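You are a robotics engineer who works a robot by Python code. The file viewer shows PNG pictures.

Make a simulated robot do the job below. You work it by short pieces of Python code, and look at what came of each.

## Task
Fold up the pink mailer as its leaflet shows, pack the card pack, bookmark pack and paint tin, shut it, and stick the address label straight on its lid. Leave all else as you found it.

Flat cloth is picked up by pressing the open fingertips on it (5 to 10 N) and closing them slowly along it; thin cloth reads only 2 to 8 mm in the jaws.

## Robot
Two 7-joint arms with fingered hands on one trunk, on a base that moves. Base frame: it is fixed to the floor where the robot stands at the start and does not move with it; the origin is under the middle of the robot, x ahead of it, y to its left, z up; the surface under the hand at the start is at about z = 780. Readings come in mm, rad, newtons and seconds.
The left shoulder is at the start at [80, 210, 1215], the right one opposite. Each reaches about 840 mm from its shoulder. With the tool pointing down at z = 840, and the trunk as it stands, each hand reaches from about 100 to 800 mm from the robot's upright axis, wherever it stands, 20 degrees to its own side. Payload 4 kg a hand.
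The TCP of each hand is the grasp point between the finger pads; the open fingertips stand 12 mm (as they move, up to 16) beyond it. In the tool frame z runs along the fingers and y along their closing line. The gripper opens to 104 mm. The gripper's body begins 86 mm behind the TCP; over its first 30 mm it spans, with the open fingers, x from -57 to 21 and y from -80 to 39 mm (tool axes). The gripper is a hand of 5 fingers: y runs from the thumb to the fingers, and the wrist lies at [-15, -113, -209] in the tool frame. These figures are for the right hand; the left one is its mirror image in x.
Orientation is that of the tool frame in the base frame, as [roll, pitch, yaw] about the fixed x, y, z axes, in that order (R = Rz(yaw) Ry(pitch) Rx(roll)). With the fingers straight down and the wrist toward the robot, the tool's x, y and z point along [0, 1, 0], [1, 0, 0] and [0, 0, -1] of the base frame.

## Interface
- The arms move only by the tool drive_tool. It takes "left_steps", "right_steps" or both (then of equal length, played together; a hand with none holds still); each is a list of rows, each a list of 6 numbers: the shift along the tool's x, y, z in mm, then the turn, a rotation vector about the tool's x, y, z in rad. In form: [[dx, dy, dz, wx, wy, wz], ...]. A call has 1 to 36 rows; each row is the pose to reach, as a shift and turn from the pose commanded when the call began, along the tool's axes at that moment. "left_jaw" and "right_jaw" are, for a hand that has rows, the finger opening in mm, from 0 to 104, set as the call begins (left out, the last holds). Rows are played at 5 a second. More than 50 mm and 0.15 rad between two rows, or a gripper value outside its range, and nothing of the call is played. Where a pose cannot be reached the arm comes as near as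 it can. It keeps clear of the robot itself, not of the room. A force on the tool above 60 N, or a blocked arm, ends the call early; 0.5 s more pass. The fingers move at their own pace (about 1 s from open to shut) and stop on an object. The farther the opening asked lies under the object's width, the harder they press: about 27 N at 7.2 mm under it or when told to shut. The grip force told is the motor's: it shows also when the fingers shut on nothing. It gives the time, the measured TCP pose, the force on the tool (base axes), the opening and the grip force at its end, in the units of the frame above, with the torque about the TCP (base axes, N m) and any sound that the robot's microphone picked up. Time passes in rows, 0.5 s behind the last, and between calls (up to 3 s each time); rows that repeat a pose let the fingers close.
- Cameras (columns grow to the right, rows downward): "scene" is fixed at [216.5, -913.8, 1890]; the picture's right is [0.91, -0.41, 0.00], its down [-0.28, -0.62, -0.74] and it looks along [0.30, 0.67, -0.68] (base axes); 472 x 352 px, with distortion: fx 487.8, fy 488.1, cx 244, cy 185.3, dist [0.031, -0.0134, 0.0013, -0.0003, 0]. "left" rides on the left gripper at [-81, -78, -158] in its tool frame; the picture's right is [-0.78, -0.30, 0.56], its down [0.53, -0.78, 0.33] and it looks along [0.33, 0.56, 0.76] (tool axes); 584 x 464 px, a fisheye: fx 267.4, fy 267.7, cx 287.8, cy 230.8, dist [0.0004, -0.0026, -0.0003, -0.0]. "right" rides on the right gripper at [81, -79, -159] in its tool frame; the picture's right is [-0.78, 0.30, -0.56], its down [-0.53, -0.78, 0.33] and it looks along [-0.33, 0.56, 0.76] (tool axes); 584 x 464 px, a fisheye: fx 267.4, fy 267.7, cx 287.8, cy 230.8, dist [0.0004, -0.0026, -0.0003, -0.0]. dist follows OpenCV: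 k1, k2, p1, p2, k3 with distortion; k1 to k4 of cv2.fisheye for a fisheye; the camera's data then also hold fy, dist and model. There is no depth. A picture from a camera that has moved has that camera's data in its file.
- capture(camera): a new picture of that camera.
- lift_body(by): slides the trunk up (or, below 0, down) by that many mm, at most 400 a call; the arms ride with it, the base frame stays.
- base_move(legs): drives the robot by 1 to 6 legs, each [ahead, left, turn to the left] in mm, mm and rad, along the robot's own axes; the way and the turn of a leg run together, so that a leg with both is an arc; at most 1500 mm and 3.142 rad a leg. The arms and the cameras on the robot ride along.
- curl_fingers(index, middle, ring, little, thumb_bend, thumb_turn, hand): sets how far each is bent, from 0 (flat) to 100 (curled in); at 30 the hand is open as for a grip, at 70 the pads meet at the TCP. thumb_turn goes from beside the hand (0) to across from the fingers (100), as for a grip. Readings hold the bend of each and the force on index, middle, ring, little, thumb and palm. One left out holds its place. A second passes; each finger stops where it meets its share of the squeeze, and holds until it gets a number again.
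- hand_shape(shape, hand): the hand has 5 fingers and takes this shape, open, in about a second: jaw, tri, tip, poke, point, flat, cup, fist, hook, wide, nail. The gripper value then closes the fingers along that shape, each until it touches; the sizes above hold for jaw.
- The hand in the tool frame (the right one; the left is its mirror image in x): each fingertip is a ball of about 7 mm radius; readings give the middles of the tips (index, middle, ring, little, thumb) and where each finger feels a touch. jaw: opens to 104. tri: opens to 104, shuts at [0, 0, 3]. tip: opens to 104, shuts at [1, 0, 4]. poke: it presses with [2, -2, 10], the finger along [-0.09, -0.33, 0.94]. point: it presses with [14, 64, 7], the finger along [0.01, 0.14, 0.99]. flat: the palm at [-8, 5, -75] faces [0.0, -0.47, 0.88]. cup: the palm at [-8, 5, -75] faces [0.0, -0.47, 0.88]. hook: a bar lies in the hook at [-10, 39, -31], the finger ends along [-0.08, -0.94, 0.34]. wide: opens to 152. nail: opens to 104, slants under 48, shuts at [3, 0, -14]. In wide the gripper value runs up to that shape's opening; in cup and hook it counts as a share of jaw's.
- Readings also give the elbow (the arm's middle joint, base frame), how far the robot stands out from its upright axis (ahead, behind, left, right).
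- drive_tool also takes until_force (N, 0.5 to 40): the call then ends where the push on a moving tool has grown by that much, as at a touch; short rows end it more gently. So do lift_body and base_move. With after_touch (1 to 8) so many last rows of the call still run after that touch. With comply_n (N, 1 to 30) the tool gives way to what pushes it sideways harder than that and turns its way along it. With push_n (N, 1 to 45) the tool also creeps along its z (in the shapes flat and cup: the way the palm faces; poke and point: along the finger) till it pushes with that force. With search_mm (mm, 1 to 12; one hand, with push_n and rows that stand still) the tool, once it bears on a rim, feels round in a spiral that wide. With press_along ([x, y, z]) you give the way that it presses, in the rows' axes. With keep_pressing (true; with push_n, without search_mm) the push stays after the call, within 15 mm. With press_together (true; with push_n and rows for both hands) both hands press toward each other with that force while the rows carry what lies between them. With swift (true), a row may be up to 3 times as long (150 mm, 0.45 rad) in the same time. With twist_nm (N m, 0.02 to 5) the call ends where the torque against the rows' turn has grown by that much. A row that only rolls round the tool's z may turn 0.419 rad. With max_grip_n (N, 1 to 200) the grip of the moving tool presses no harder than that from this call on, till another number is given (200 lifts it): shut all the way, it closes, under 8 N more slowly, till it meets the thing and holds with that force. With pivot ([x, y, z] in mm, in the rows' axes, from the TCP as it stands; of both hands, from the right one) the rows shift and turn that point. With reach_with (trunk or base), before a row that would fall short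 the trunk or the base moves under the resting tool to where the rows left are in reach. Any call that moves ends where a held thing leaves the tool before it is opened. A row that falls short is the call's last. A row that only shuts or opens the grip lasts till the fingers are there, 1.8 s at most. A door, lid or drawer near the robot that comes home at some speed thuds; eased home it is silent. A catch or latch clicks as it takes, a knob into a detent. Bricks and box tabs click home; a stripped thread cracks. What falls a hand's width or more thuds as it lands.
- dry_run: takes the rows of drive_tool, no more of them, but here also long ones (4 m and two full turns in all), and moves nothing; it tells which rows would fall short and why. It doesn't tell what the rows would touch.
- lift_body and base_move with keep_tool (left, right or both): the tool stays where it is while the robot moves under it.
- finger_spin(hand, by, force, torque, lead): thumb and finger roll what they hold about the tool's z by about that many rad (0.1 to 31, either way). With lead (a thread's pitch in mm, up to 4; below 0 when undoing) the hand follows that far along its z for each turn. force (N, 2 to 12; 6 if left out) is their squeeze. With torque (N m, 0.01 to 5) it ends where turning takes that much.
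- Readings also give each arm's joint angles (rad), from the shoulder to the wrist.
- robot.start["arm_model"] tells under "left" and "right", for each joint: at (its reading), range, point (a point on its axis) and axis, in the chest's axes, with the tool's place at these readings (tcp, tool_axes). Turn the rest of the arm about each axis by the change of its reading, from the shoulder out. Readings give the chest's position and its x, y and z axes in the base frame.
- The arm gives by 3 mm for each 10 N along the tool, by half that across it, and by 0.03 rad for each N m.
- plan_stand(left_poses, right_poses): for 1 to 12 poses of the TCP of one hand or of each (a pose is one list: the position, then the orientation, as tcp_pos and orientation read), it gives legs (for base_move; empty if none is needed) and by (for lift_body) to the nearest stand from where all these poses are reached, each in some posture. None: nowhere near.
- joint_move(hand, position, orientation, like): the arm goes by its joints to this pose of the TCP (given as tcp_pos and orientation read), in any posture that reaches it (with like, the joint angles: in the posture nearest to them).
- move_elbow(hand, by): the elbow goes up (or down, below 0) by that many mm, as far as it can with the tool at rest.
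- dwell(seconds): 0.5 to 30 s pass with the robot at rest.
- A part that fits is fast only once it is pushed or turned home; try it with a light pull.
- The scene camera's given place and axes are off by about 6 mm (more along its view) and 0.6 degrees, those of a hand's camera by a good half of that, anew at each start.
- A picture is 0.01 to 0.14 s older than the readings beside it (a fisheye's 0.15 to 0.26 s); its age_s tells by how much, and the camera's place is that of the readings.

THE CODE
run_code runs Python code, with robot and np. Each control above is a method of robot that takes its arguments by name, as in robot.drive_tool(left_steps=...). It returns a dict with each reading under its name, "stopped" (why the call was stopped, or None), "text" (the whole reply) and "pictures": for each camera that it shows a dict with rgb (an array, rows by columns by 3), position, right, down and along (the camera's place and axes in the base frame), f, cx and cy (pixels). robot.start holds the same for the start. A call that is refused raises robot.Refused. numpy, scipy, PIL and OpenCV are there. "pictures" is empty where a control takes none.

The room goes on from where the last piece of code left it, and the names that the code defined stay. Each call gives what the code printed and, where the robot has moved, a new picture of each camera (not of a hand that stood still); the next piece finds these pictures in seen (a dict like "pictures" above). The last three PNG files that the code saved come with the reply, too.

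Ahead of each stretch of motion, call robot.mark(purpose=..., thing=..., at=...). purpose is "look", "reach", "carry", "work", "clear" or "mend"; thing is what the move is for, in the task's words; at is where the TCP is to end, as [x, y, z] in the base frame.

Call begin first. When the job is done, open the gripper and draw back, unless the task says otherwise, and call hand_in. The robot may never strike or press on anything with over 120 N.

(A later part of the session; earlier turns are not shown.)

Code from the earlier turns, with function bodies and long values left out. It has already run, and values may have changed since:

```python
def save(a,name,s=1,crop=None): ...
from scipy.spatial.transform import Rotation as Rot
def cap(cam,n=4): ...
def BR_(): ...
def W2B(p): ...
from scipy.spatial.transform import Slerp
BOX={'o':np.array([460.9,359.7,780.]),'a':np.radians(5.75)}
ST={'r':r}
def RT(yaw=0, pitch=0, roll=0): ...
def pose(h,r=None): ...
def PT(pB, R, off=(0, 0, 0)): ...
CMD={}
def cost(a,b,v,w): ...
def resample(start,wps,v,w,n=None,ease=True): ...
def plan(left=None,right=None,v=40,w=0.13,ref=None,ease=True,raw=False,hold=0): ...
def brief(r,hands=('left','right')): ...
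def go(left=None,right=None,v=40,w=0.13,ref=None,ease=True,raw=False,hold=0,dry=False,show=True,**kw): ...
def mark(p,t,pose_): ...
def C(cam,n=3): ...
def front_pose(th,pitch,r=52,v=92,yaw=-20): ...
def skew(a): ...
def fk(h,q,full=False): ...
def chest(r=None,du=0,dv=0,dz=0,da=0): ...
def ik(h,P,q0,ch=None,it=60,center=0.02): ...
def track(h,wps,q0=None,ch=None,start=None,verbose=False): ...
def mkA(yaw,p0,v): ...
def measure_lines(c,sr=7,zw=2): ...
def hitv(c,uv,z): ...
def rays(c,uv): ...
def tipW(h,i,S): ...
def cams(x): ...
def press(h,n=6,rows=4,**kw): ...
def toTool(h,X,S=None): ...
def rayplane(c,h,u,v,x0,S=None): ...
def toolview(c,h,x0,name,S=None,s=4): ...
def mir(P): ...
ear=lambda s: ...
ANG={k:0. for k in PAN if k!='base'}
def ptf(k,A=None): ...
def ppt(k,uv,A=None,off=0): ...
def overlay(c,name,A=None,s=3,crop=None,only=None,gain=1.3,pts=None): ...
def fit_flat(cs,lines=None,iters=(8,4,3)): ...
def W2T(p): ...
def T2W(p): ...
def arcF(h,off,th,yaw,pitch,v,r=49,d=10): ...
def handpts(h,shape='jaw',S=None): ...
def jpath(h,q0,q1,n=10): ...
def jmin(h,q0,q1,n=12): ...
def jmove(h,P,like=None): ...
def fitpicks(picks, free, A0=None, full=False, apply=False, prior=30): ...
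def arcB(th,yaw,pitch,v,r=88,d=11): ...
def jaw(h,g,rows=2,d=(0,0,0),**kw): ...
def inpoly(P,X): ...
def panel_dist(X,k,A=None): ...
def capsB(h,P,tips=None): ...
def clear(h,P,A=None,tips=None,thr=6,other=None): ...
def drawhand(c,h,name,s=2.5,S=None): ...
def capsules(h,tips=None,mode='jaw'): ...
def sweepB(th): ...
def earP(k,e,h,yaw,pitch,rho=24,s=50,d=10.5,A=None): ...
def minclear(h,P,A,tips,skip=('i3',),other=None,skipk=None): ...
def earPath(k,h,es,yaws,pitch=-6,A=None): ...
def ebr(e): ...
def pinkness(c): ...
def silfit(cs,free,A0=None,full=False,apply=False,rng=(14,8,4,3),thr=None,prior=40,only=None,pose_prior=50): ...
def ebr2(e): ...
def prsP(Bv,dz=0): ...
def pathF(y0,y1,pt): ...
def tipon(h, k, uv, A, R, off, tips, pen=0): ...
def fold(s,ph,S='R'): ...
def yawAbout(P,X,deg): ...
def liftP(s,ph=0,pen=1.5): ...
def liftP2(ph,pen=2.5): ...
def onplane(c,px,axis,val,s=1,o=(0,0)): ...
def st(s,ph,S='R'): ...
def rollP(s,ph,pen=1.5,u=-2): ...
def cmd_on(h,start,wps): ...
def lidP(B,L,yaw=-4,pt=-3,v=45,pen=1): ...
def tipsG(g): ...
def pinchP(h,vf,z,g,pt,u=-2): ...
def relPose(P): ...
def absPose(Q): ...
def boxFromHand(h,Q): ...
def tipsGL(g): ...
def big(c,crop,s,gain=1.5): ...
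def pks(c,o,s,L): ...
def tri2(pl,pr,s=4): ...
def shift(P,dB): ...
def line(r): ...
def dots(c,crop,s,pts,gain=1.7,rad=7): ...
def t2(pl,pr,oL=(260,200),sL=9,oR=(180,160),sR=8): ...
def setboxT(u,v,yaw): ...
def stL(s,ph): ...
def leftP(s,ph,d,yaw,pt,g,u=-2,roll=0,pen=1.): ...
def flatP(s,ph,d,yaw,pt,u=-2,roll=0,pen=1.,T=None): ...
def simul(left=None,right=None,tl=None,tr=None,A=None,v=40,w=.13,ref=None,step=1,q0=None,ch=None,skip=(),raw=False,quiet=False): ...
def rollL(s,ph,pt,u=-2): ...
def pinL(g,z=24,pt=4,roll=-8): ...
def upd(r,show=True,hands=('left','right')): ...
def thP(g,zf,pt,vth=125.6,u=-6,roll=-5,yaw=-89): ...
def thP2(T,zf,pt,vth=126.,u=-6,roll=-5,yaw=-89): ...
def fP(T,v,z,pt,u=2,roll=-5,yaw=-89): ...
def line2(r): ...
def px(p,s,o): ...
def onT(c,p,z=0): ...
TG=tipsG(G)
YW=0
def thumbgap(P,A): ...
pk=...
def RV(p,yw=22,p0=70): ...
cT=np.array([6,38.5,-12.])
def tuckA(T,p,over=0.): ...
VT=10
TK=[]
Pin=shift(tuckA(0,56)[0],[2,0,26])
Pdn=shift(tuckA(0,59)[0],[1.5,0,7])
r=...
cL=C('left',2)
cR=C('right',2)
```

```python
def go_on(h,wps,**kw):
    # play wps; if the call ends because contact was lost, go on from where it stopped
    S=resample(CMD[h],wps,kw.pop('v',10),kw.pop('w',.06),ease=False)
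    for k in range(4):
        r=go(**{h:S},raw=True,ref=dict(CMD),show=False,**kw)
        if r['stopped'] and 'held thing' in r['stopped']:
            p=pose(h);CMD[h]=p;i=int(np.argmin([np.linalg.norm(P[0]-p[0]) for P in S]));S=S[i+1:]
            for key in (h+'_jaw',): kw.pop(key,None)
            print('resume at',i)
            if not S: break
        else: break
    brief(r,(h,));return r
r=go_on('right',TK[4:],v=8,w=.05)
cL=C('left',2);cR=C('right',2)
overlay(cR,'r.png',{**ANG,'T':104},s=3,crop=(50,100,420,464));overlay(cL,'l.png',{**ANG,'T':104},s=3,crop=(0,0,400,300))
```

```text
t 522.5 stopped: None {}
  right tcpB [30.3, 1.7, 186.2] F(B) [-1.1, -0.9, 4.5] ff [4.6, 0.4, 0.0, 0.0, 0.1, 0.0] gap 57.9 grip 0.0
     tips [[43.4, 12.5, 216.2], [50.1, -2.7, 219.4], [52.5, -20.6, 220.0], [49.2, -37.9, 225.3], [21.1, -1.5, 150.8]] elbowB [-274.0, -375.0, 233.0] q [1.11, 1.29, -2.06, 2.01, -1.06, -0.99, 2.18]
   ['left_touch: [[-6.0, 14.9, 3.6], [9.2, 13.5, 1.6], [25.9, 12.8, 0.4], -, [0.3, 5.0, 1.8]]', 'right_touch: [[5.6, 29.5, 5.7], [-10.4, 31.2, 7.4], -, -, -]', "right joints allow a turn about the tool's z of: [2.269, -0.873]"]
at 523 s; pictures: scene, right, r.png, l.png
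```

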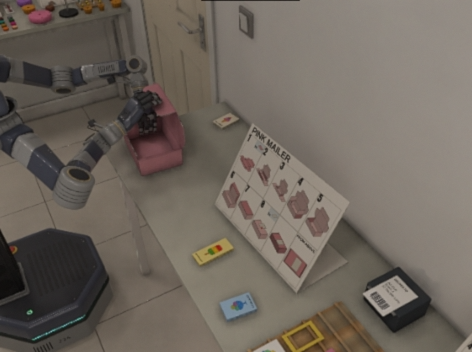

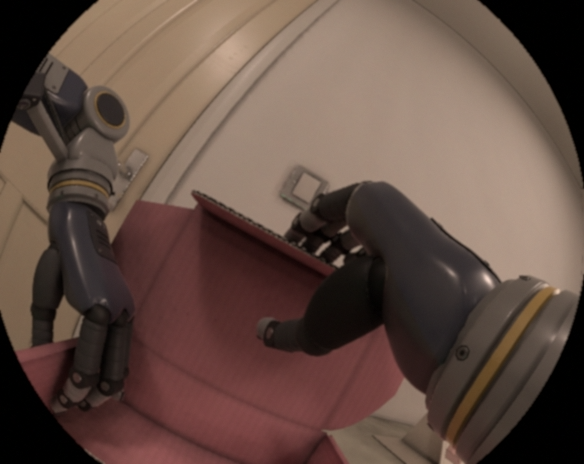

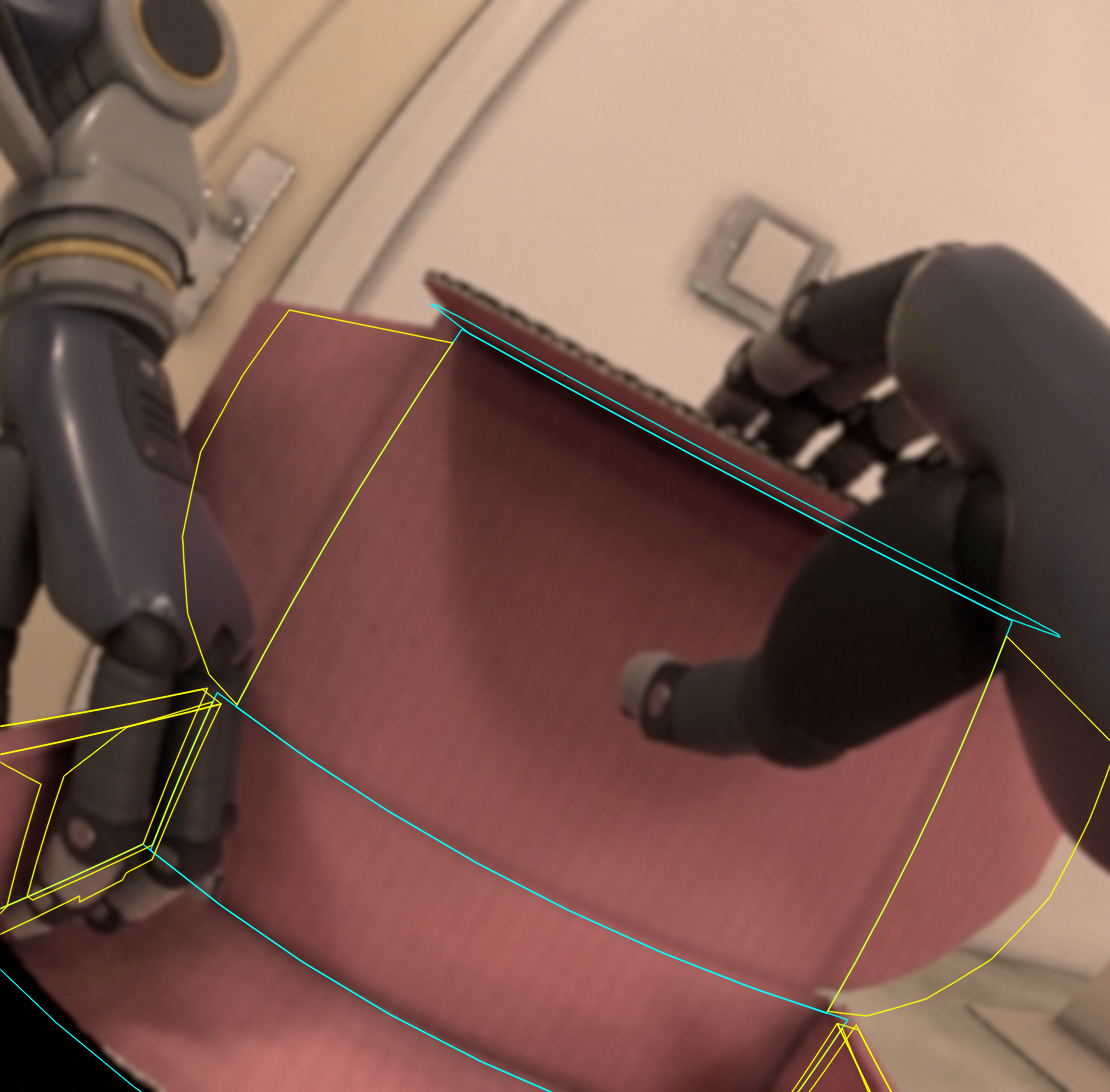

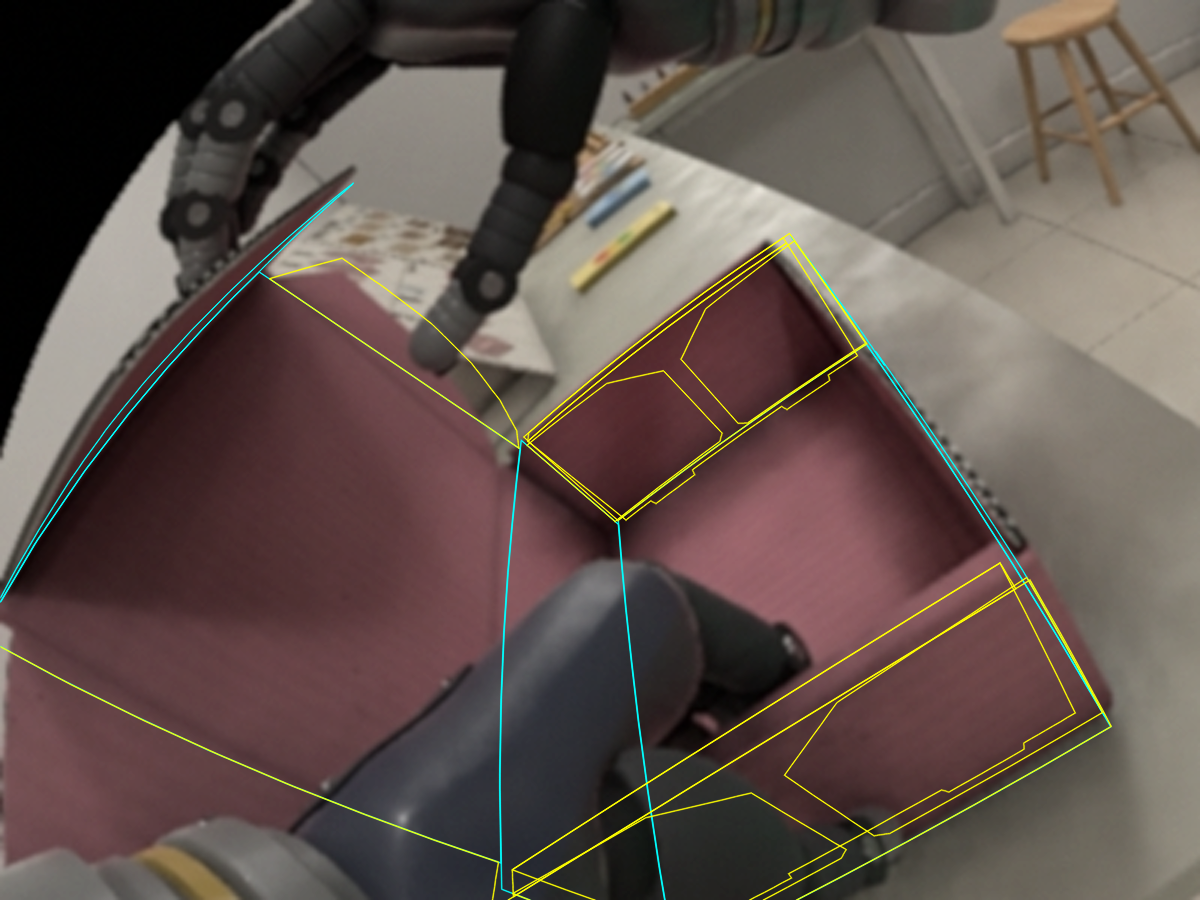

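```python
cL=C('left');cR=C('right');cS=cap('scene')
overlay(cL,'a.png',{**ANG,'T':100},s=2);overlay(cR,'b.png',{**ANG,'T':100},s=2);save(cS['rgb'],'c.png',2)
brief(ST['r'])
for P in TK: print(np.round(W2B(P[0]),1))
```

```text
t 522.5 stopped: None {}
  left tcpB [-8.4, 120.7, 23.0] F(B) [-0.2, -0.1, 0.4] ff [9.4, 6.3, 1.3, 0.0, 16.1, 0.1] gap 11.7 grip 22.1
     tips [[-13.8, 100.7, 21.3], [2.1, 101.4, 21.2], [17.5, 102.1, 21.6], [34.3, 78.7, 33.5], [-9.5, 120.0, 22.1]] elbowB [-239.0, 359.0, 159.0] q [0.08, 1.09, -0.81, 0.85, 1.42, -1.57, -1.15]
  right tcpB [30.3, 1.7, 186.2] F(B) [-1.1, -0.9, 4.5] ff [4.6, 0.4, 0.0, 0.0, 0.1, 0.0] gap 57.9 grip 0.0
     tips [[43.4, 12.5, 216.2], [50.1, -2.7, 219.4], [52.5, -20.6, 220.0], [49.2, -37.9, 225.3], [21.1, -1.5, 150.8]] elbowB [-274.0, -375.0, 233.0] q [1.11, 1.29, -2.06, 2.01, -1.06, -0.99, 2.18]
   ['left_touch: [[-6.0, 14.9, 3.6], [9.2, 13.5, 1.6], [25.9, 12.8, 0.4], -, [0.3, 5.0, 1.8]]', 'right_touch: [[5.6, 29.5, 5.7], [-10.4, 31.2, 7.4], -, -, -]', "right joints allow a turn about the tool's z of: [2.269, -0.873]"]
[ 96.7   3.7 236.7]
[ 92.    3.7 235.8]
[ 86.7   3.7 233.8]
[ 81.6   3.7 230.7]
[ 68.2  -1.7 221.7]
[ 47.6  -1.7 206.2]
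[ 37.1  -1.7 195.3]
[ 31.1  -1.7 184.4]
at 523 s; pictures: a.png, b.png, c.png
```

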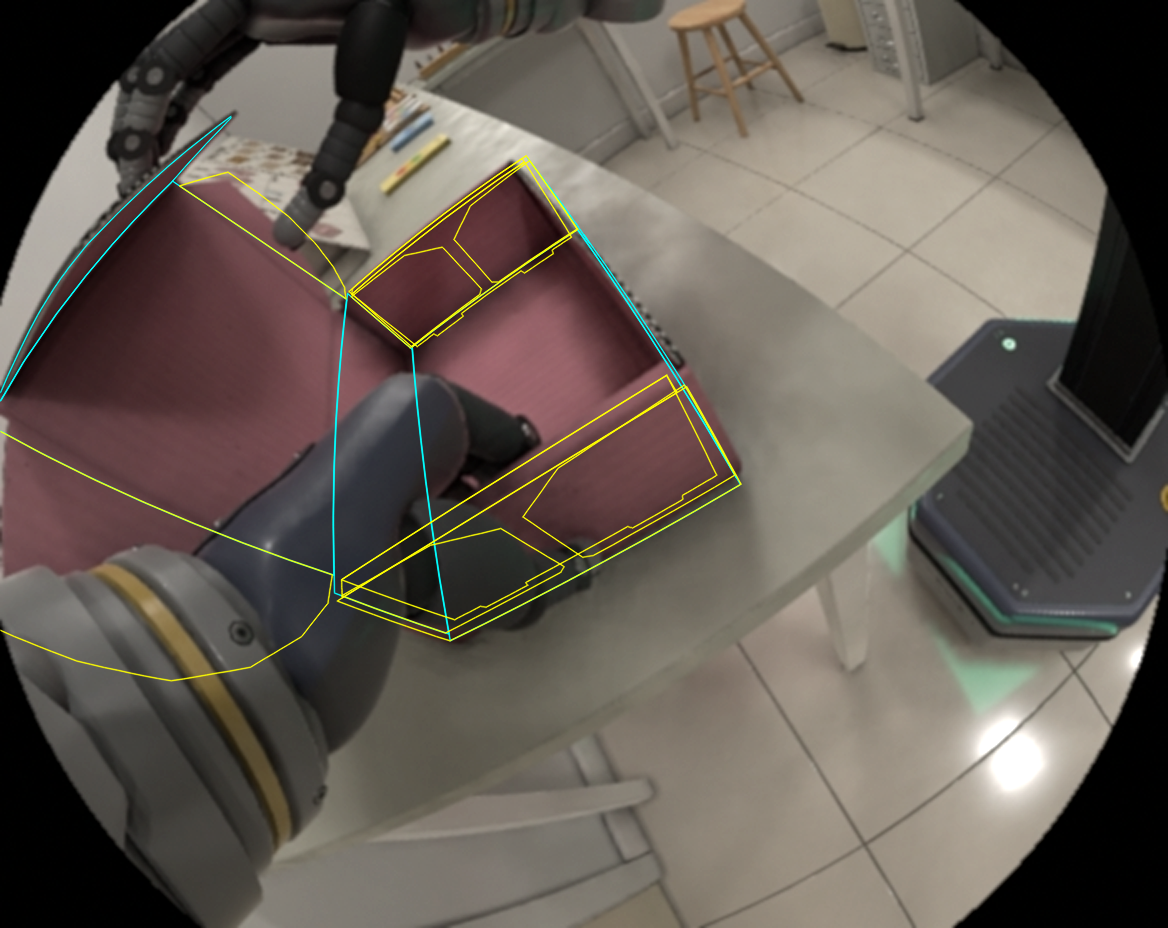

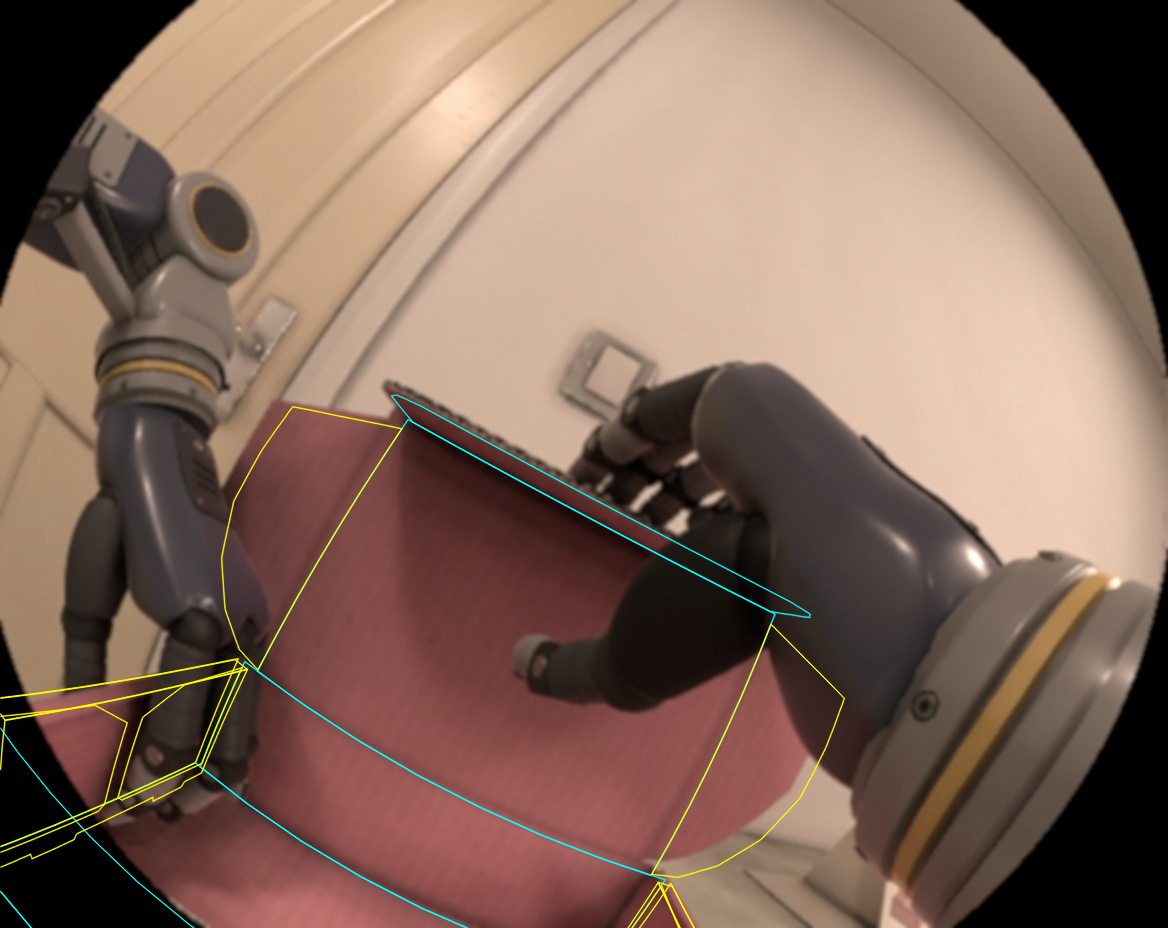

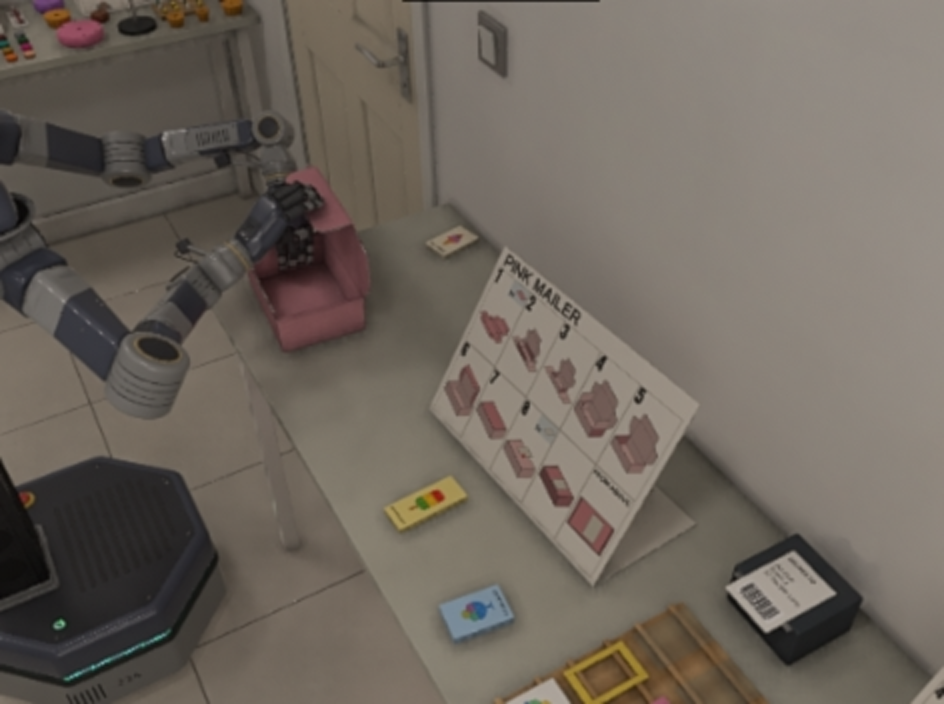

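```python
save(big(cL,(150,60,390,260),5,1.8),'a.png');save(big(cR,(100,170,420,464),4,1.5),'b.png')
```

```text
at 523 s; pictures: a.png, b.png
```

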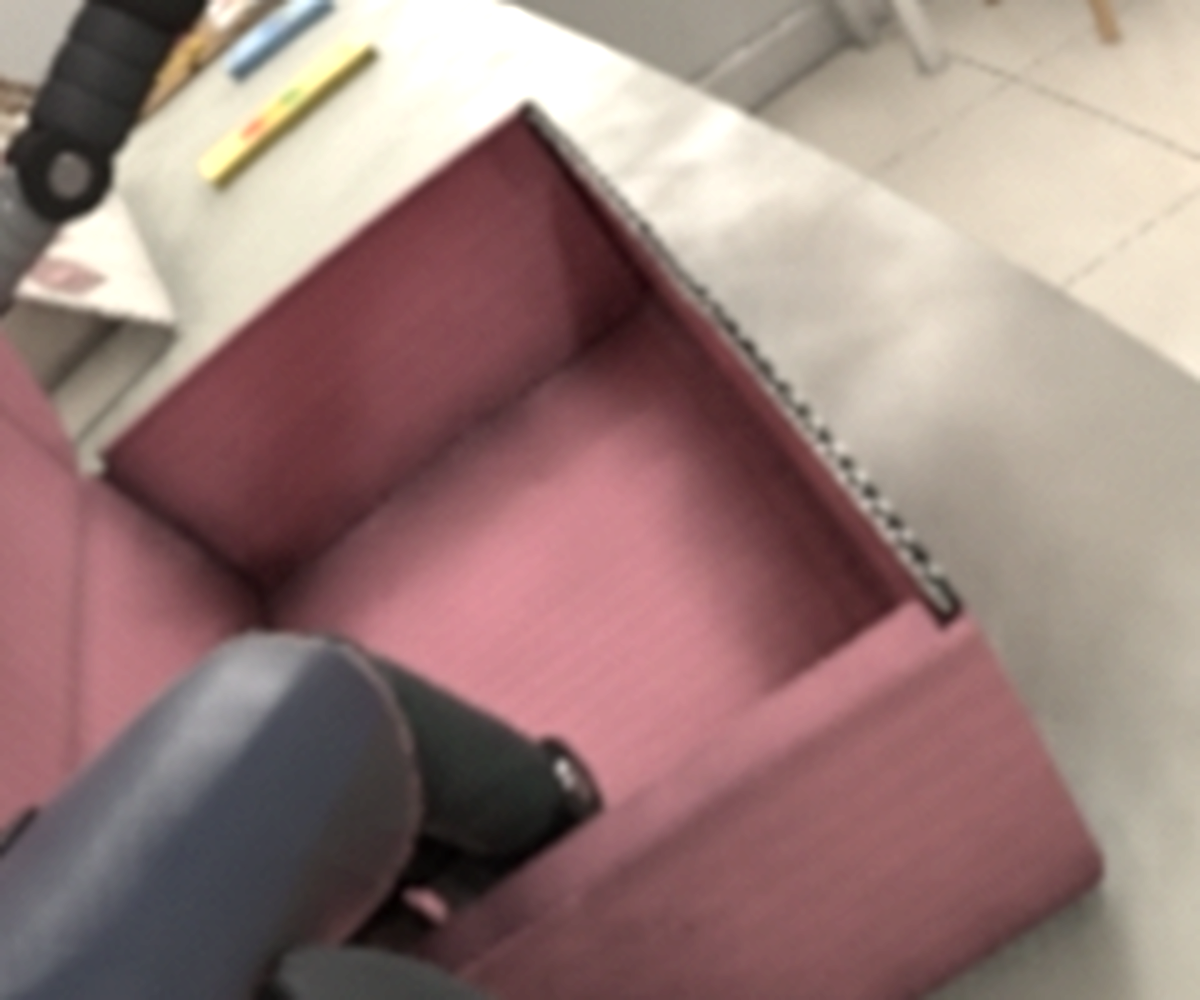

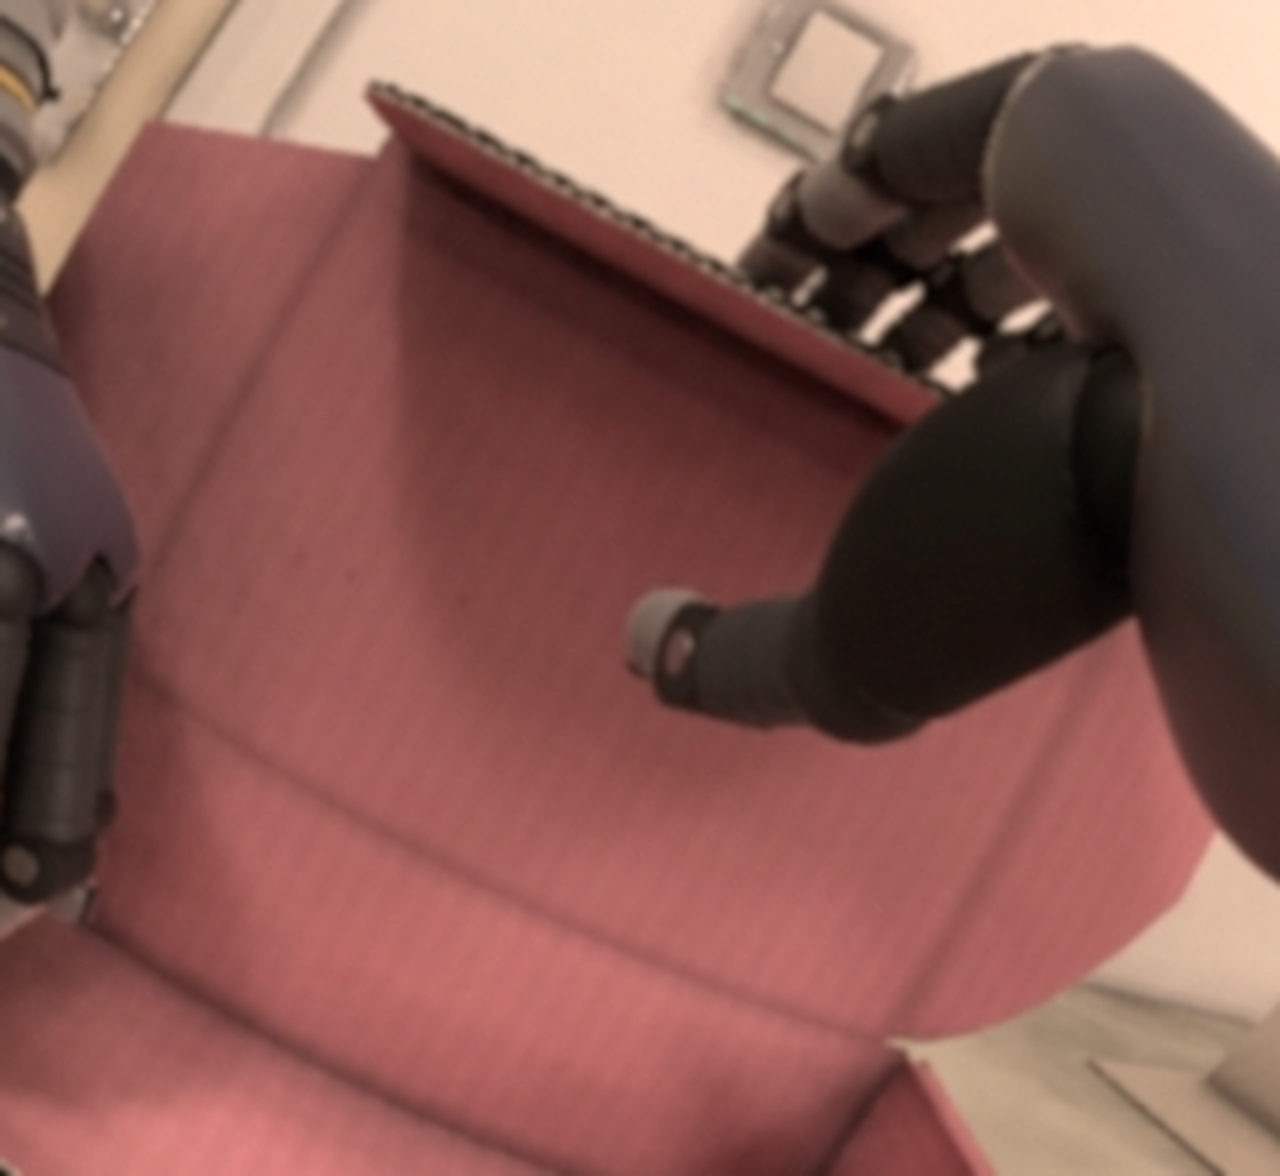

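```python
pk=pks(cL,(150,60),5,[('F',(-141.4,-112.5),(528,103)),('F',(-141.4,112.5),(955,617)),('base',(-75.5,117.5),(1103,875)),('base',(73,-107),(260,595)),('L',(142.7,-104.5),(80,472))])+pks(cR,(100,170),4,[('L',(142.7,-104.5),(890,1040)),('fL',(263,164),(150,123)),('fL',(282,104.5),(378,157))])
fitpicks(pk,['L'],{'T':100},full=True)
A,R,t=fitpicks(pk,['L'],{'T':100},apply=True)
print(W2T(BOX['o']),np.degrees(BOX['a'])-5.81)
overlay(cL,'a.png',{**ANG,'T':100},s=2);overlay(cR,'b.png',{**ANG,'T':100},s=2)
brief(ST['r'])
```

```text
pose [ 4.1 -3.4  3.2  0.5 -1.2 -0.1] {'L': np.float64(-4.3)} res [[-0.7, -0.0], [-0.1, 0.0], [0.3, 0.2], [-1.2, 0.4], [0.9, -0.8], [0.2, 0.4], [0.3, -1.1], [-0.6, 0.9]]
pose [ 3.9 -1.6  3.2] {'L': np.float64(-2.8)} res [[0.5, 1.6], [-1.1, -1.3], [0.8, 0.7], [0.2, 2.1], [2.3, 0.6], [-1.4, 2.4], [2.3, -3.4], [1.8, -0.4]]
[ 47.14797065 158.94272268   0.        ] -5.415639190039799
t 522.5 stopped: None {}
  left tcpB [-5.6, 122.9, 23.0] F(B) [-0.2, -0.1, 0.4] ff [9.4, 6.3, 1.3, 0.0, 16.1, 0.1] gap 11.7 grip 22.1
     tips [[-12.0, 103.1, 21.3], [3.9, 103.0, 21.2], [19.3, 102.8, 21.6], [34.7, 78.5, 33.5], [-6.7, 122.2, 22.1]] elbowB [-223.0, 374.0, 159.0] q [0.08, 1.09, -0.81, 0.85, 1.42, -1.57, -1.15]
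  right tcpB [26.5, 1.9, 186.2] F(B) [-1.1, -0.8, 4.5] ff [4.6, 0.4, 0.0, 0.0, 0.1, 0.0] gap 57.9 grip 0.0
     tips [[40.1, 12.0, 216.2], [46.1, -3.6, 219.4], [47.4, -21.6, 220.0], [43.1, -38.7, 225.3], [17.1, -0.8, 150.8]] elbowB [-298.0, -357.0, 233.0] q [1.11, 1.29, -2.06, 2.01, -1.06, -0.99, 2.18]
   ['left_touch: [[-6.0, 14.9, 3.6], [9.2, 13.5, 1.6], [25.9, 12.8, 0.4], -, [0.3, 5.0, 1.8]]', 'right_touch: [[5.6, 29.5, 5.7], [-10.4, 31.2, 7.4], -, -, -]', "right joints allow a turn about the tool's z of: [2.269, -0.873]"]
at 523 s; pictures: a.png, b.png
```

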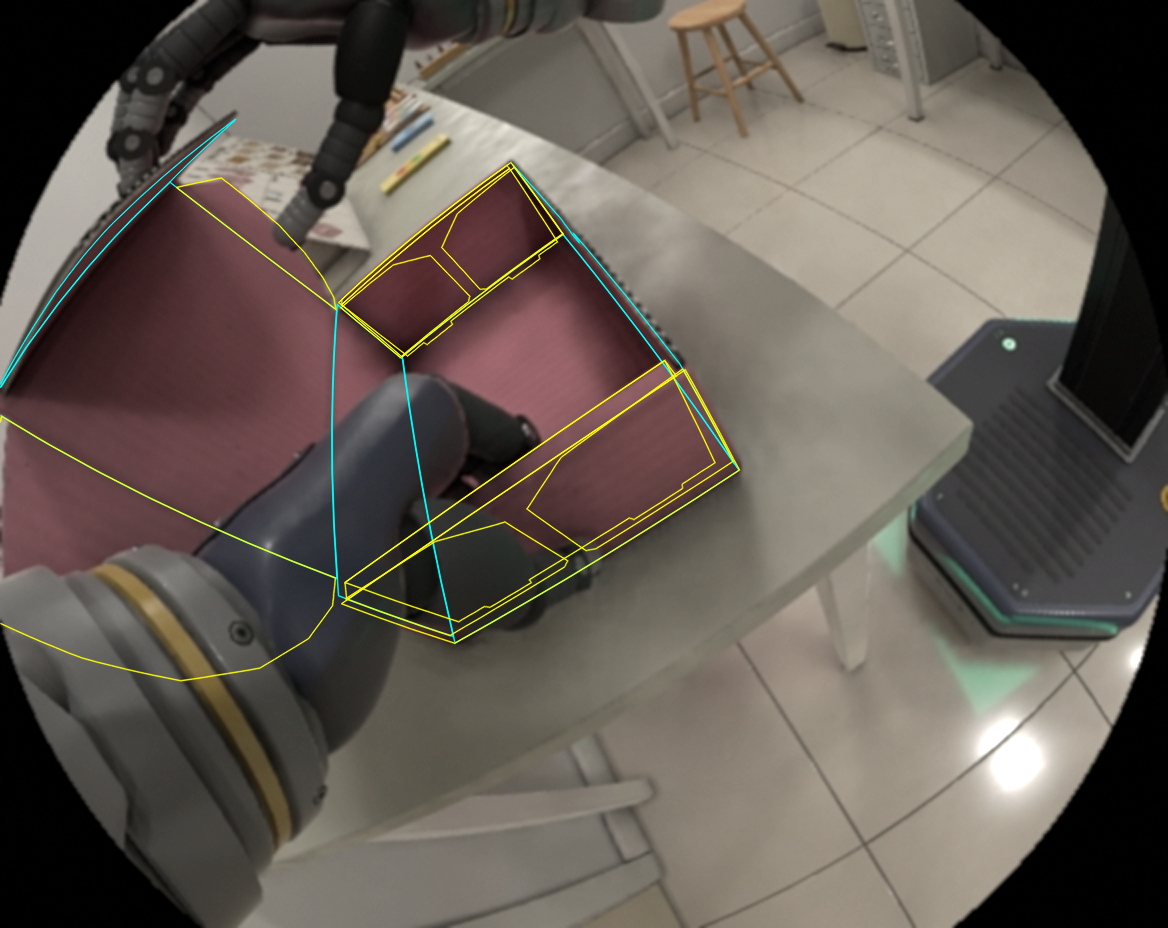

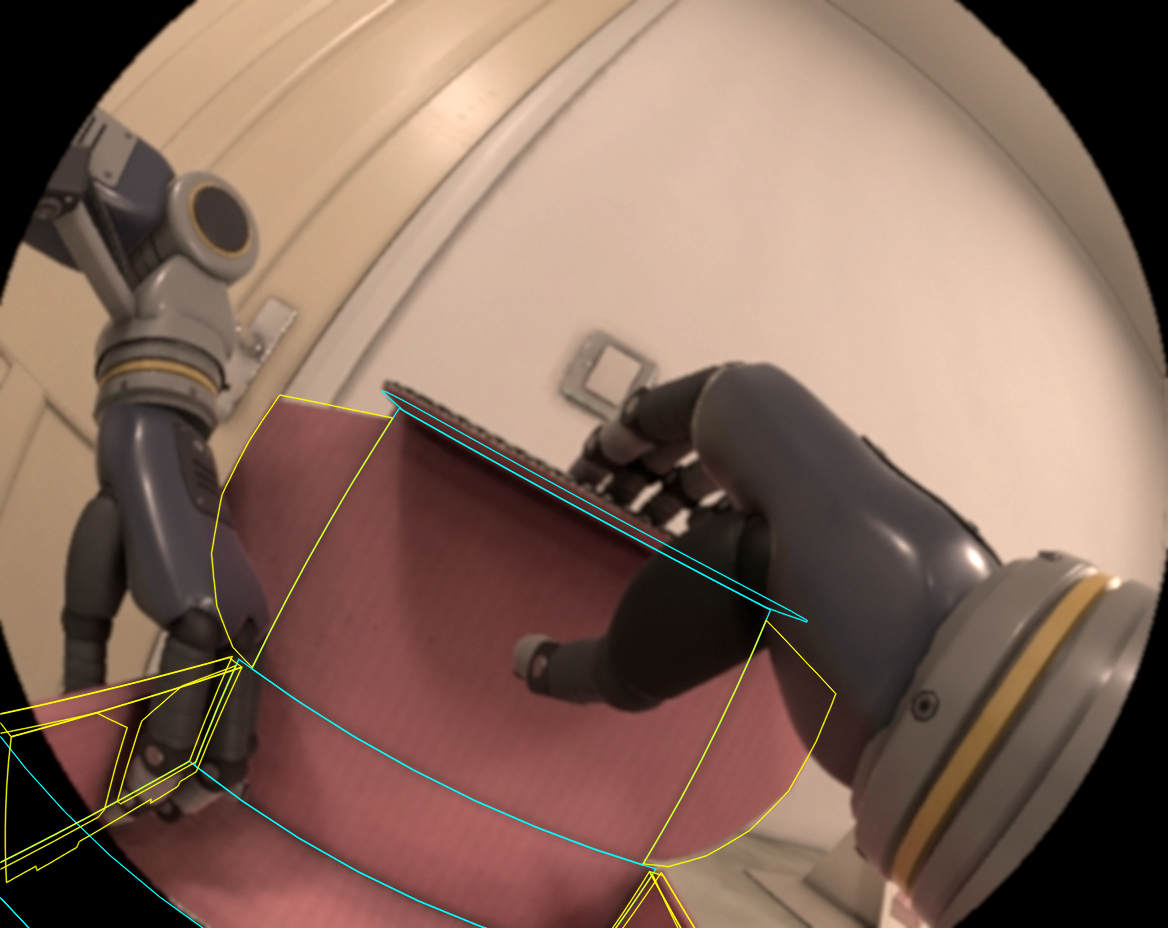

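```python
ANG['L']=-5
def flapPoses(h,A0,phis,al,roll=66,r=46,a=64,g=46,pen=0,verbose=True,hold=None,tips=None):
    sg=1 if h=='right' else -1;k='fR' if h=='right' else 'fL';tp=tips if tips is not None else (tipsG(g) if h=='right' else tipsGL(g));out=[]
    for f,al_ in zip(phis,al):
        A={**A0,k:f};R=RT(-sg*al_,0,sg*roll);rr=r(f) if callable(r) else r
        P=PT(ppt(k,(142.7+a,-sg*(104.5+rr)),A,off=-9.8+pen),R,tp[0]);out.append(P)
        if verbose: print(f,np.round(W2B(P[0])),clear(h,P,A,tp,thr=5,other=hold))
    return out
A0={**ANG,'T':55}
HL=PT((-2,22,14),RT(0,1,0))
print('hold',clear('left',HL,A0,tipsGL(76),thr=10),np.round(W2B(HL[0]+np.array(tipsGL(76))@HL[1].T),1).tolist())
phis=[0,20,40,60,80,100,120,140,160];al=[-5,-3,0,4,10,18,27,35,42]
FR=flapPoses('right',A0,phis,al,hold=capsB('left',HL,tipsGL(76)))
print(np.round(ppt('T',(287.7,0),{**ANG,'T':100}),1))
```

```text
hold {'B:m1': 5, 'B:m2': 6, 'B:r1': 10, 'F:t1': 6, 'F:t2': 10, 'base:i3': 2, 'base:m3': 2, 'base:r3': 6, 'base:t3': 2, 'table:i3': 4, 'table:m3': 4, 'table:r3': 8, 'table:t3': 4} [[43.4, 16.0, 10.6], [43.4, 33.0, 10.8], [43.3, 49.5, 14.5], [44.6, 65.0, 26.8], [-47.2, 21.7, 10.6]]
0 [  61. -159.  129.] {'fR:i3': 0, 'fR:m3': 2}
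20 [  45. -159.  130.] {'fR:i3': 0, 'fR:m3': 4}
40 [  29. -152.  132.] {'fR:i3': 0}
60 [  16. -140.  133.] {'fR:i3': 0}
80 [   7. -123.  134.] {'fR:i3': 0}
100 [   4. -103.  134.] {'fR:i3': 0}
120 [  7. -82. 134.] {'fR:i3': 0, 'hand:t1-cam': 24}
140 [ 16. -63. 133.] {'fR:i3': 0, 'hand:t1-cam': 16}
160 [ 30. -49. 132.] {'fR:i3': 0, 'fR:m3': 5, 'hand:wrist-cam': -8}
[ 89.    0.  213.9]
at 523 s; pictures: none, as the robot has not moved
```

```python
al=[-5,-3,0,4,10,17,24,30,35]
for v,yw,rl,g in [(36,0,-4,76),(34,-8,-4,72),(30,-12,-3,70)]:
    HL=PT((-3,v,14),RT(yw,1,rl));tg=tipsGL(g)
    print((v,yw,rl,g),'hold',clear('left',HL,A0,tg,thr=12),np.round(W2B(HL[0]+tg@HL[1].T),1).tolist())
    FR=flapPoses('right',A0,phis[-3:],al[-3:],hold=capsB('left',HL,tg))
    HR=PT((-3,-v,14),RT(-yw,1,-rl));tg=tipsG(g)
    print('   right hold',clear('right',HR,{**A0,'fR':90},tg,thr=14))
```

```text
(36, 0, -4, 76) hold {'B:m1': 6, 'B:m2': 7, 'B:r1': 11, 'B:r2': 12, 'F:t1': 5, 'F:t2': 9, 'base:i3': 3, 'base:m3': 2, 'base:r3': 4, 'base:t3': 2, 'iL:l1': 8, 'iL:l2': 11, 'iL:palm': 11, 'rL:l1': 11, 'rL:palm': 10, 'table:i3': 5, 'table:m3': 4, 'table:r3': 6, 'table:t3': 4} [[42.4, 29.8, 11.0], [42.4, 46.7, 10.0], [42.3, 63.5, 12.6], [43.6, 79.8, 23.8], [-48.2, 35.5, 10.6]]
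120 [  6. -83. 134.] {'fR:i3': 0}
140 [ 15. -66. 133.] {'fR:i3': 0}
160 [ 28. -52. 132.] {'fR:i3': 0, 'fR:m2': 2, 'fR:m3': 4}
   right hold {'B:m1': 6, 'B:m2': 7, 'B:m3': 12, 'B:r1': 11, 'B:r2': 12, 'F:t1': 5, 'F:t2': 9, 'F:t3': 13, 'L:m1': 13, 'base:i3': 3, 'base:m3': 2, 'base:r3': 4, 'base:t3': 2, 'fR:palm': 13, 'iR:l1': 8, 'iR:l2': 11, 'iR:palm': 11, 'rR:l1': 11, 'rR:palm': 10, 'table:i3': 5, 'table:m3': 4, 'table:r3': 6, 'table:t3': 4}
(34, -8, -4, 72) hold {'B:m1': 6, 'B:m2': 7, 'B:r1': 6, 'B:r2': 7, 'B:r3': 12, 'F:t1': 6, 'F:t2': 10, 'base:i3': 3, 'base:m3': 2, 'base:r3': 4, 'base:t3': 2, 'table:i3': 4, 'table:m3': 3, 'table:r3': 6, 'table:t3': 4} [[39.1, 21.8, 11.0], [41.4, 38.6, 10.0], [43.7, 55.2, 12.5], [47.2, 71.2, 23.7], [-45.9, 39.5, 10.7]]
120 [  6. -83. 134.] {'fR:i3': 0}
140 [ 15. -66. 133.] {'fR:i3': 0}
160 [ 28. -52. 132.] {'fR:i3': 0, 'fR:m2': 2, 'fR:m3': 4}
   right hold {'B:m1': 6, 'B:m2': 7, 'B:m3': 13, 'B:r1': 6, 'B:r2': 7, 'B:r3': 12, 'F:t1': 6, 'F:t2': 10, 'L:m1': 13, 'L:r1': 13, 'L:r2': 14, 'base:i3': 3, 'base:m2': 14, 'base:m3': 2, 'base:r3': 4, 'base:t3': 2, 'fR:palm': 12, 'table:i3': 4, 'table:m3': 3, 'table:r3': 6, 'table:t3': 4}
(30, -12, -3, 70) hold {'B:m1': 6, 'B:m2': 7, 'B:r1': 6, 'B:r2': 7, 'B:r3': 11, 'F:t1': 7, 'F:t2': 11, 'L:r1': 12, 'base:i3': 3, 'base:m3': 2, 'base:r3': 5, 'base:t3': 2, 'table:i3': 4, 'table:m3': 4, 'table:r3': 6, 'table:t3': 4} [[37.2, 15.2, 10.9], [40.7, 31.8, 10.2], [44.1, 48.1, 13.0], [48.7, 63.6, 24.5], [-44.4, 38.3, 10.7]]
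120 [  6. -83. 134.] {'fR:i3': 0}
140 [ 15. -66. 133.] {'fR:i3': 0}
160 [ 28. -52. 132.] {'fR:i3': 0, 'fR:m2': 2, 'fR:m3': 4}
   right hold {'B:l2': 13, 'B:m1': 6, 'B:m2': 7, 'B:m3': 14, 'B:r1': 6, 'B:r2': 7, 'B:r3': 11, 'F:t1': 7, 'F:t2': 11, 'L:m1': 13, 'L:r1': 12, 'L:r2': 13, 'base:i3': 3, 'base:m2': 14, 'base:m3': 2, 'base:r3': 5, 'base:t3': 2, 'table:i3': 4, 'table:m3': 4, 'table:r3': 6, 'table:t3': 4}
at 523 s; pictures: none, as the robot has not moved
```

```python
def mixR(Ra,Rb,s): return Slerp([0,1],Rot.from_matrix([Ra,Rb]))(s).as_matrix()
Rr0=CMD['right'][1];ti=np.array(ST['r']['right_fingertips'])[0];t58=tipsG(58);t46=tipsG(46)
tip0=W2B(CMD['right'][0]+Rr0@t58[0]);print('cmd tip',tip0)
H=ppt('T',(287.7,0),ANG);rel=np.array([40.1,216.2])-H[[0,2]]
REL=[]
for d in (16,32,46):
    c,s=np.cos(np.radians(d)),np.sin(np.radians(d))
    REL.append(PT((H[0]+rel[0]*c+rel[1]*s,12,H[2]-rel[0]*s+rel[1]*c),Rr0,t58[0]))
REL.append(PT((54,6,270),Rr0,t58[0]))
for P,T_ in zip(REL,(84,68,55,55)): print(np.round(W2B(P[0])),clear('right',P,{**ANG,'T':T_},t58,thr=10))
Rf=RT(5,0,66)
F0=PT(ppt('fR',(142.7+64,-104.5-46),A0,off=-9.8-9),Rf,t46[0])
WR=[PT((48,-70,276),mixR(Rr0,Rf,.2),t46[0]),PT((58,-150,250),mixR(Rr0,Rf,.55),t46[0]),PT((92,-186,175),mixR(Rr0,Rf,.92),t46[0]),shift(F0,(2,-20,8)),F0]
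HL=PT((-3,32,14),RT(-8,1,-4));t72L=tipsGL(72)
L0=CMD['left'];print(W2B(L0[0]))
WL=[shift(L0,(0,0,8)),shift(L0,(-3,0,72)),PT((-20,75,104),mixR(L0[1],HL[1],.5)),PT((-5,36,88),mixR(L0[1],HL[1],.97)),shift(HL,(0,0,50)),shift(HL,(0,0,5))]
q,out=simul(left=WL,right=WR,tl=t72L,tr=t46,A=A0,v=35,w=.12,ref={'left':L0,'right':REL[-1]})
```

```text
cmd tip [ 41.80611763   9.34408197 216.6496134 ]
[ 28.   1. 197.] {'T:i2': 4, 'T:i3': -4, 'T:l3': 3, 'T:m3': -3, 'T:r3': -1}
[ 34.   1. 210.] {'T:i2': 0, 'T:i3': -4, 'T:l2': 7, 'T:l3': 3, 'T:m3': -2, 'T:r3': 0}
[ 42.   1. 219.] {'T:i2': -3, 'T:i3': -3, 'T:l2': 5, 'T:l3': 3, 'T:m2': 9, 'T:m3': 0, 'T:r2': 10, 'T:r3': 2}
[ 39.  -5. 238.] {'T:i3': 10}
[ -5.72004302 123.48686622  23.25090908]
 0 | l [-6, 123, 40] (14, 'L:palm') ik 0 mg 0.44 elb [-219, 379, 172] | r [38, -16, 240] (5, 'T:i3') ik 0 mg 0.50 elb [-321, -374, 243]
 1 | l [-8, 123, 73] (18, 'iL:i3') ik 0 mg 0.41 elb [-213, 386, 191] | r [35, -39, 244] (8, 'T:i3') ik 0 mg 0.49 elb [-356, -383, 230]
 2 | l [-9, 121, 96] (22, 'L:palm') ik 0 mg 0.43 elb [-210, 395, 202] | r [32, -62, 249] (11, 'T:i3') ik 0 mg 0.47 elb [-382, -390, 232]
 3 | l [-11, 114, 97] (22, 'L:palm') ik 0 mg 0.52 elb [-215, 405, 199] | r [30, -82, 251] (11, 'T:m3') ik 0 mg 0.40 elb [-401, -396, 244]
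 4 | l [-13, 106, 98] (23, 'L:palm') ik 0 mg 0.59 elb [-219, 414, 197] | r [31, -96, 248] (9, 'T:i3') ik 0 mg 0.36 elb [-411, -400, 258]
 5 | l [-14, 99, 100] (25, 'L:palm') ik 0 mg 0.66 elb [-222, 420, 196] | r [31, -109, 244] (10, 'T:i3') ik 0 mg 0.34 elb [-418, -403, 279]
 6 | l [-16, 91, 101] (21, 'rL:t3') ik 0 mg 0.72 elb [-223, 425, 197] | r [31, -123, 241] (16, 'T:i3') ik 0 mg 0.32 elb [-422, -405, 305]
 7 | l [-18, 84, 102] (19, 'rL:t3') ik 0 mg 0.76 elb [-224, 428, 199] | r [32, -137, 238] (26, 'T:i3') ik 0 mg 0.32 elb [-423, -404, 333]
 8 | l [-20, 77, 104] (20, 'rL:t3') ik 0 mg 0.79 elb [-222, 428, 203] | r [32, -151, 234] (39, 'T:i3') ik 0 mg 0.33 elb [-420, -400, 359]
 9 | l [-18, 70, 102] (20, 'rL:t3') ik 0 mg 0.81 elb [-220, 426, 206] | r [36, -160, 226] (33, 'fR:r3') ik 0 mg 0.37 elb [-409, -396, 375]
10 | l [-16, 64, 99] (21, 'L:l2') ik 0 mg 0.81 elb [-216, 420, 209] | r [41, -167, 216] (23, 'fR:r3') ik 0 mg 0.37 elb [-395, -393, 381]
11 | l [-13, 58, 97] (19, 'L:r1') ik 0 mg 0.79 elb [-212, 413, 213] | r [46, -173, 205] (15, 'fR:m3') ik 0 mg 0.37 elb [-380, -390, 382]
12 | l [-11, 51, 94] (16, 'L:r1') ik 0 mg 0.75 elb [-207, 402, 217] | r [51, -179, 194] (12, 'fR:m3') ik 0 mg 0.39 elb [-364, -388, 377]
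13 | l [-8, 45, 92] (14, 'L:r1') ik 0 mg 0.71 elb [-202, 390, 221] | r [56, -186, 183] (8, 'fR:i3') ik 0 mg 0.41 elb [-349, -385, 369]
14 | l [-6, 39, 89] (13, 'L:r1') ik 0 mg 0.65 elb [-197, 376, 225] | r [61, -192, 172] (13, 'fR:i3') ik 0 mg 0.45 elb [-333, -382, 358]
15 | l [-3, 33, 69] (10, 'L:m1') ik 0 mg 0.65 elb [-196, 364, 220] | r [67, -187, 153] (10, 'fR:i3') ik 0 mg 0.42 elb [-314, -376, 340]
16 | l [-3, 32, 36] (6, 'L:m1') ik 0 mg 0.70 elb [-202, 363, 203] | r [72, -172, 133] (10, 'fR:i3') ik 0 mg 0.38 elb [-300, -371, 323]
17 | l [-3, 32, 19] (6, 'B:m1') ik 0 mg 0.73 elb [-206, 362, 194] | r [70, -159, 128] (9, 'fR:i3') ik 0 mg 0.38 elb [-301, -371, 320]
at 523 s; pictures: none, as the robot has not moved
```

```python
REL[-1]=PT((60,8,268),Rr0,t58[0]);REL.append(PT((58,-8,282),Rr0,t58[0]))
mark('clear','pink mailer tuck flap',REL[-1])
r=go(right=REL,v=14,w=.1,ref=dict(CMD),max_grip_n=200)
cL=C('left');cR=C('right')
overlay(cL,'a.png',A0,s=2);overlay(cR,'b.png',A0,s=2)
```

```text
t 524.5 stopped: None {}
  right tcpB [43.0, -16.7, 249.1] F(B) [0.1, -0.2, 0.4] ff [0.0, 0.1, 0.0, 0.1, 0.0, 0.1] gap 57.8 grip 0.0
     tips [[57.4, -5.8, 281.3], [62.8, -21.6, 280.9], [64.2, -40.0, 282.7], [60.0, -57.1, 288.2], [33.2, -19.5, 213.8]] elbowB [-307.0, -371.0, 281.0] q [1.15, 1.46, -1.88, 2.07, -0.82, -0.87, 2.14]
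   ['left_touch: [[-6.4, 14.8, 4.3], [11.1, 13.7, 1.9], [25.7, 12.3, -0.9], -, [0.4, 5.2, 2.1]]', "right joints allow a turn about the tool's z of: [1.92, -0.698]"]
at 524 s; pictures: scene, right, a.png, b.png
```

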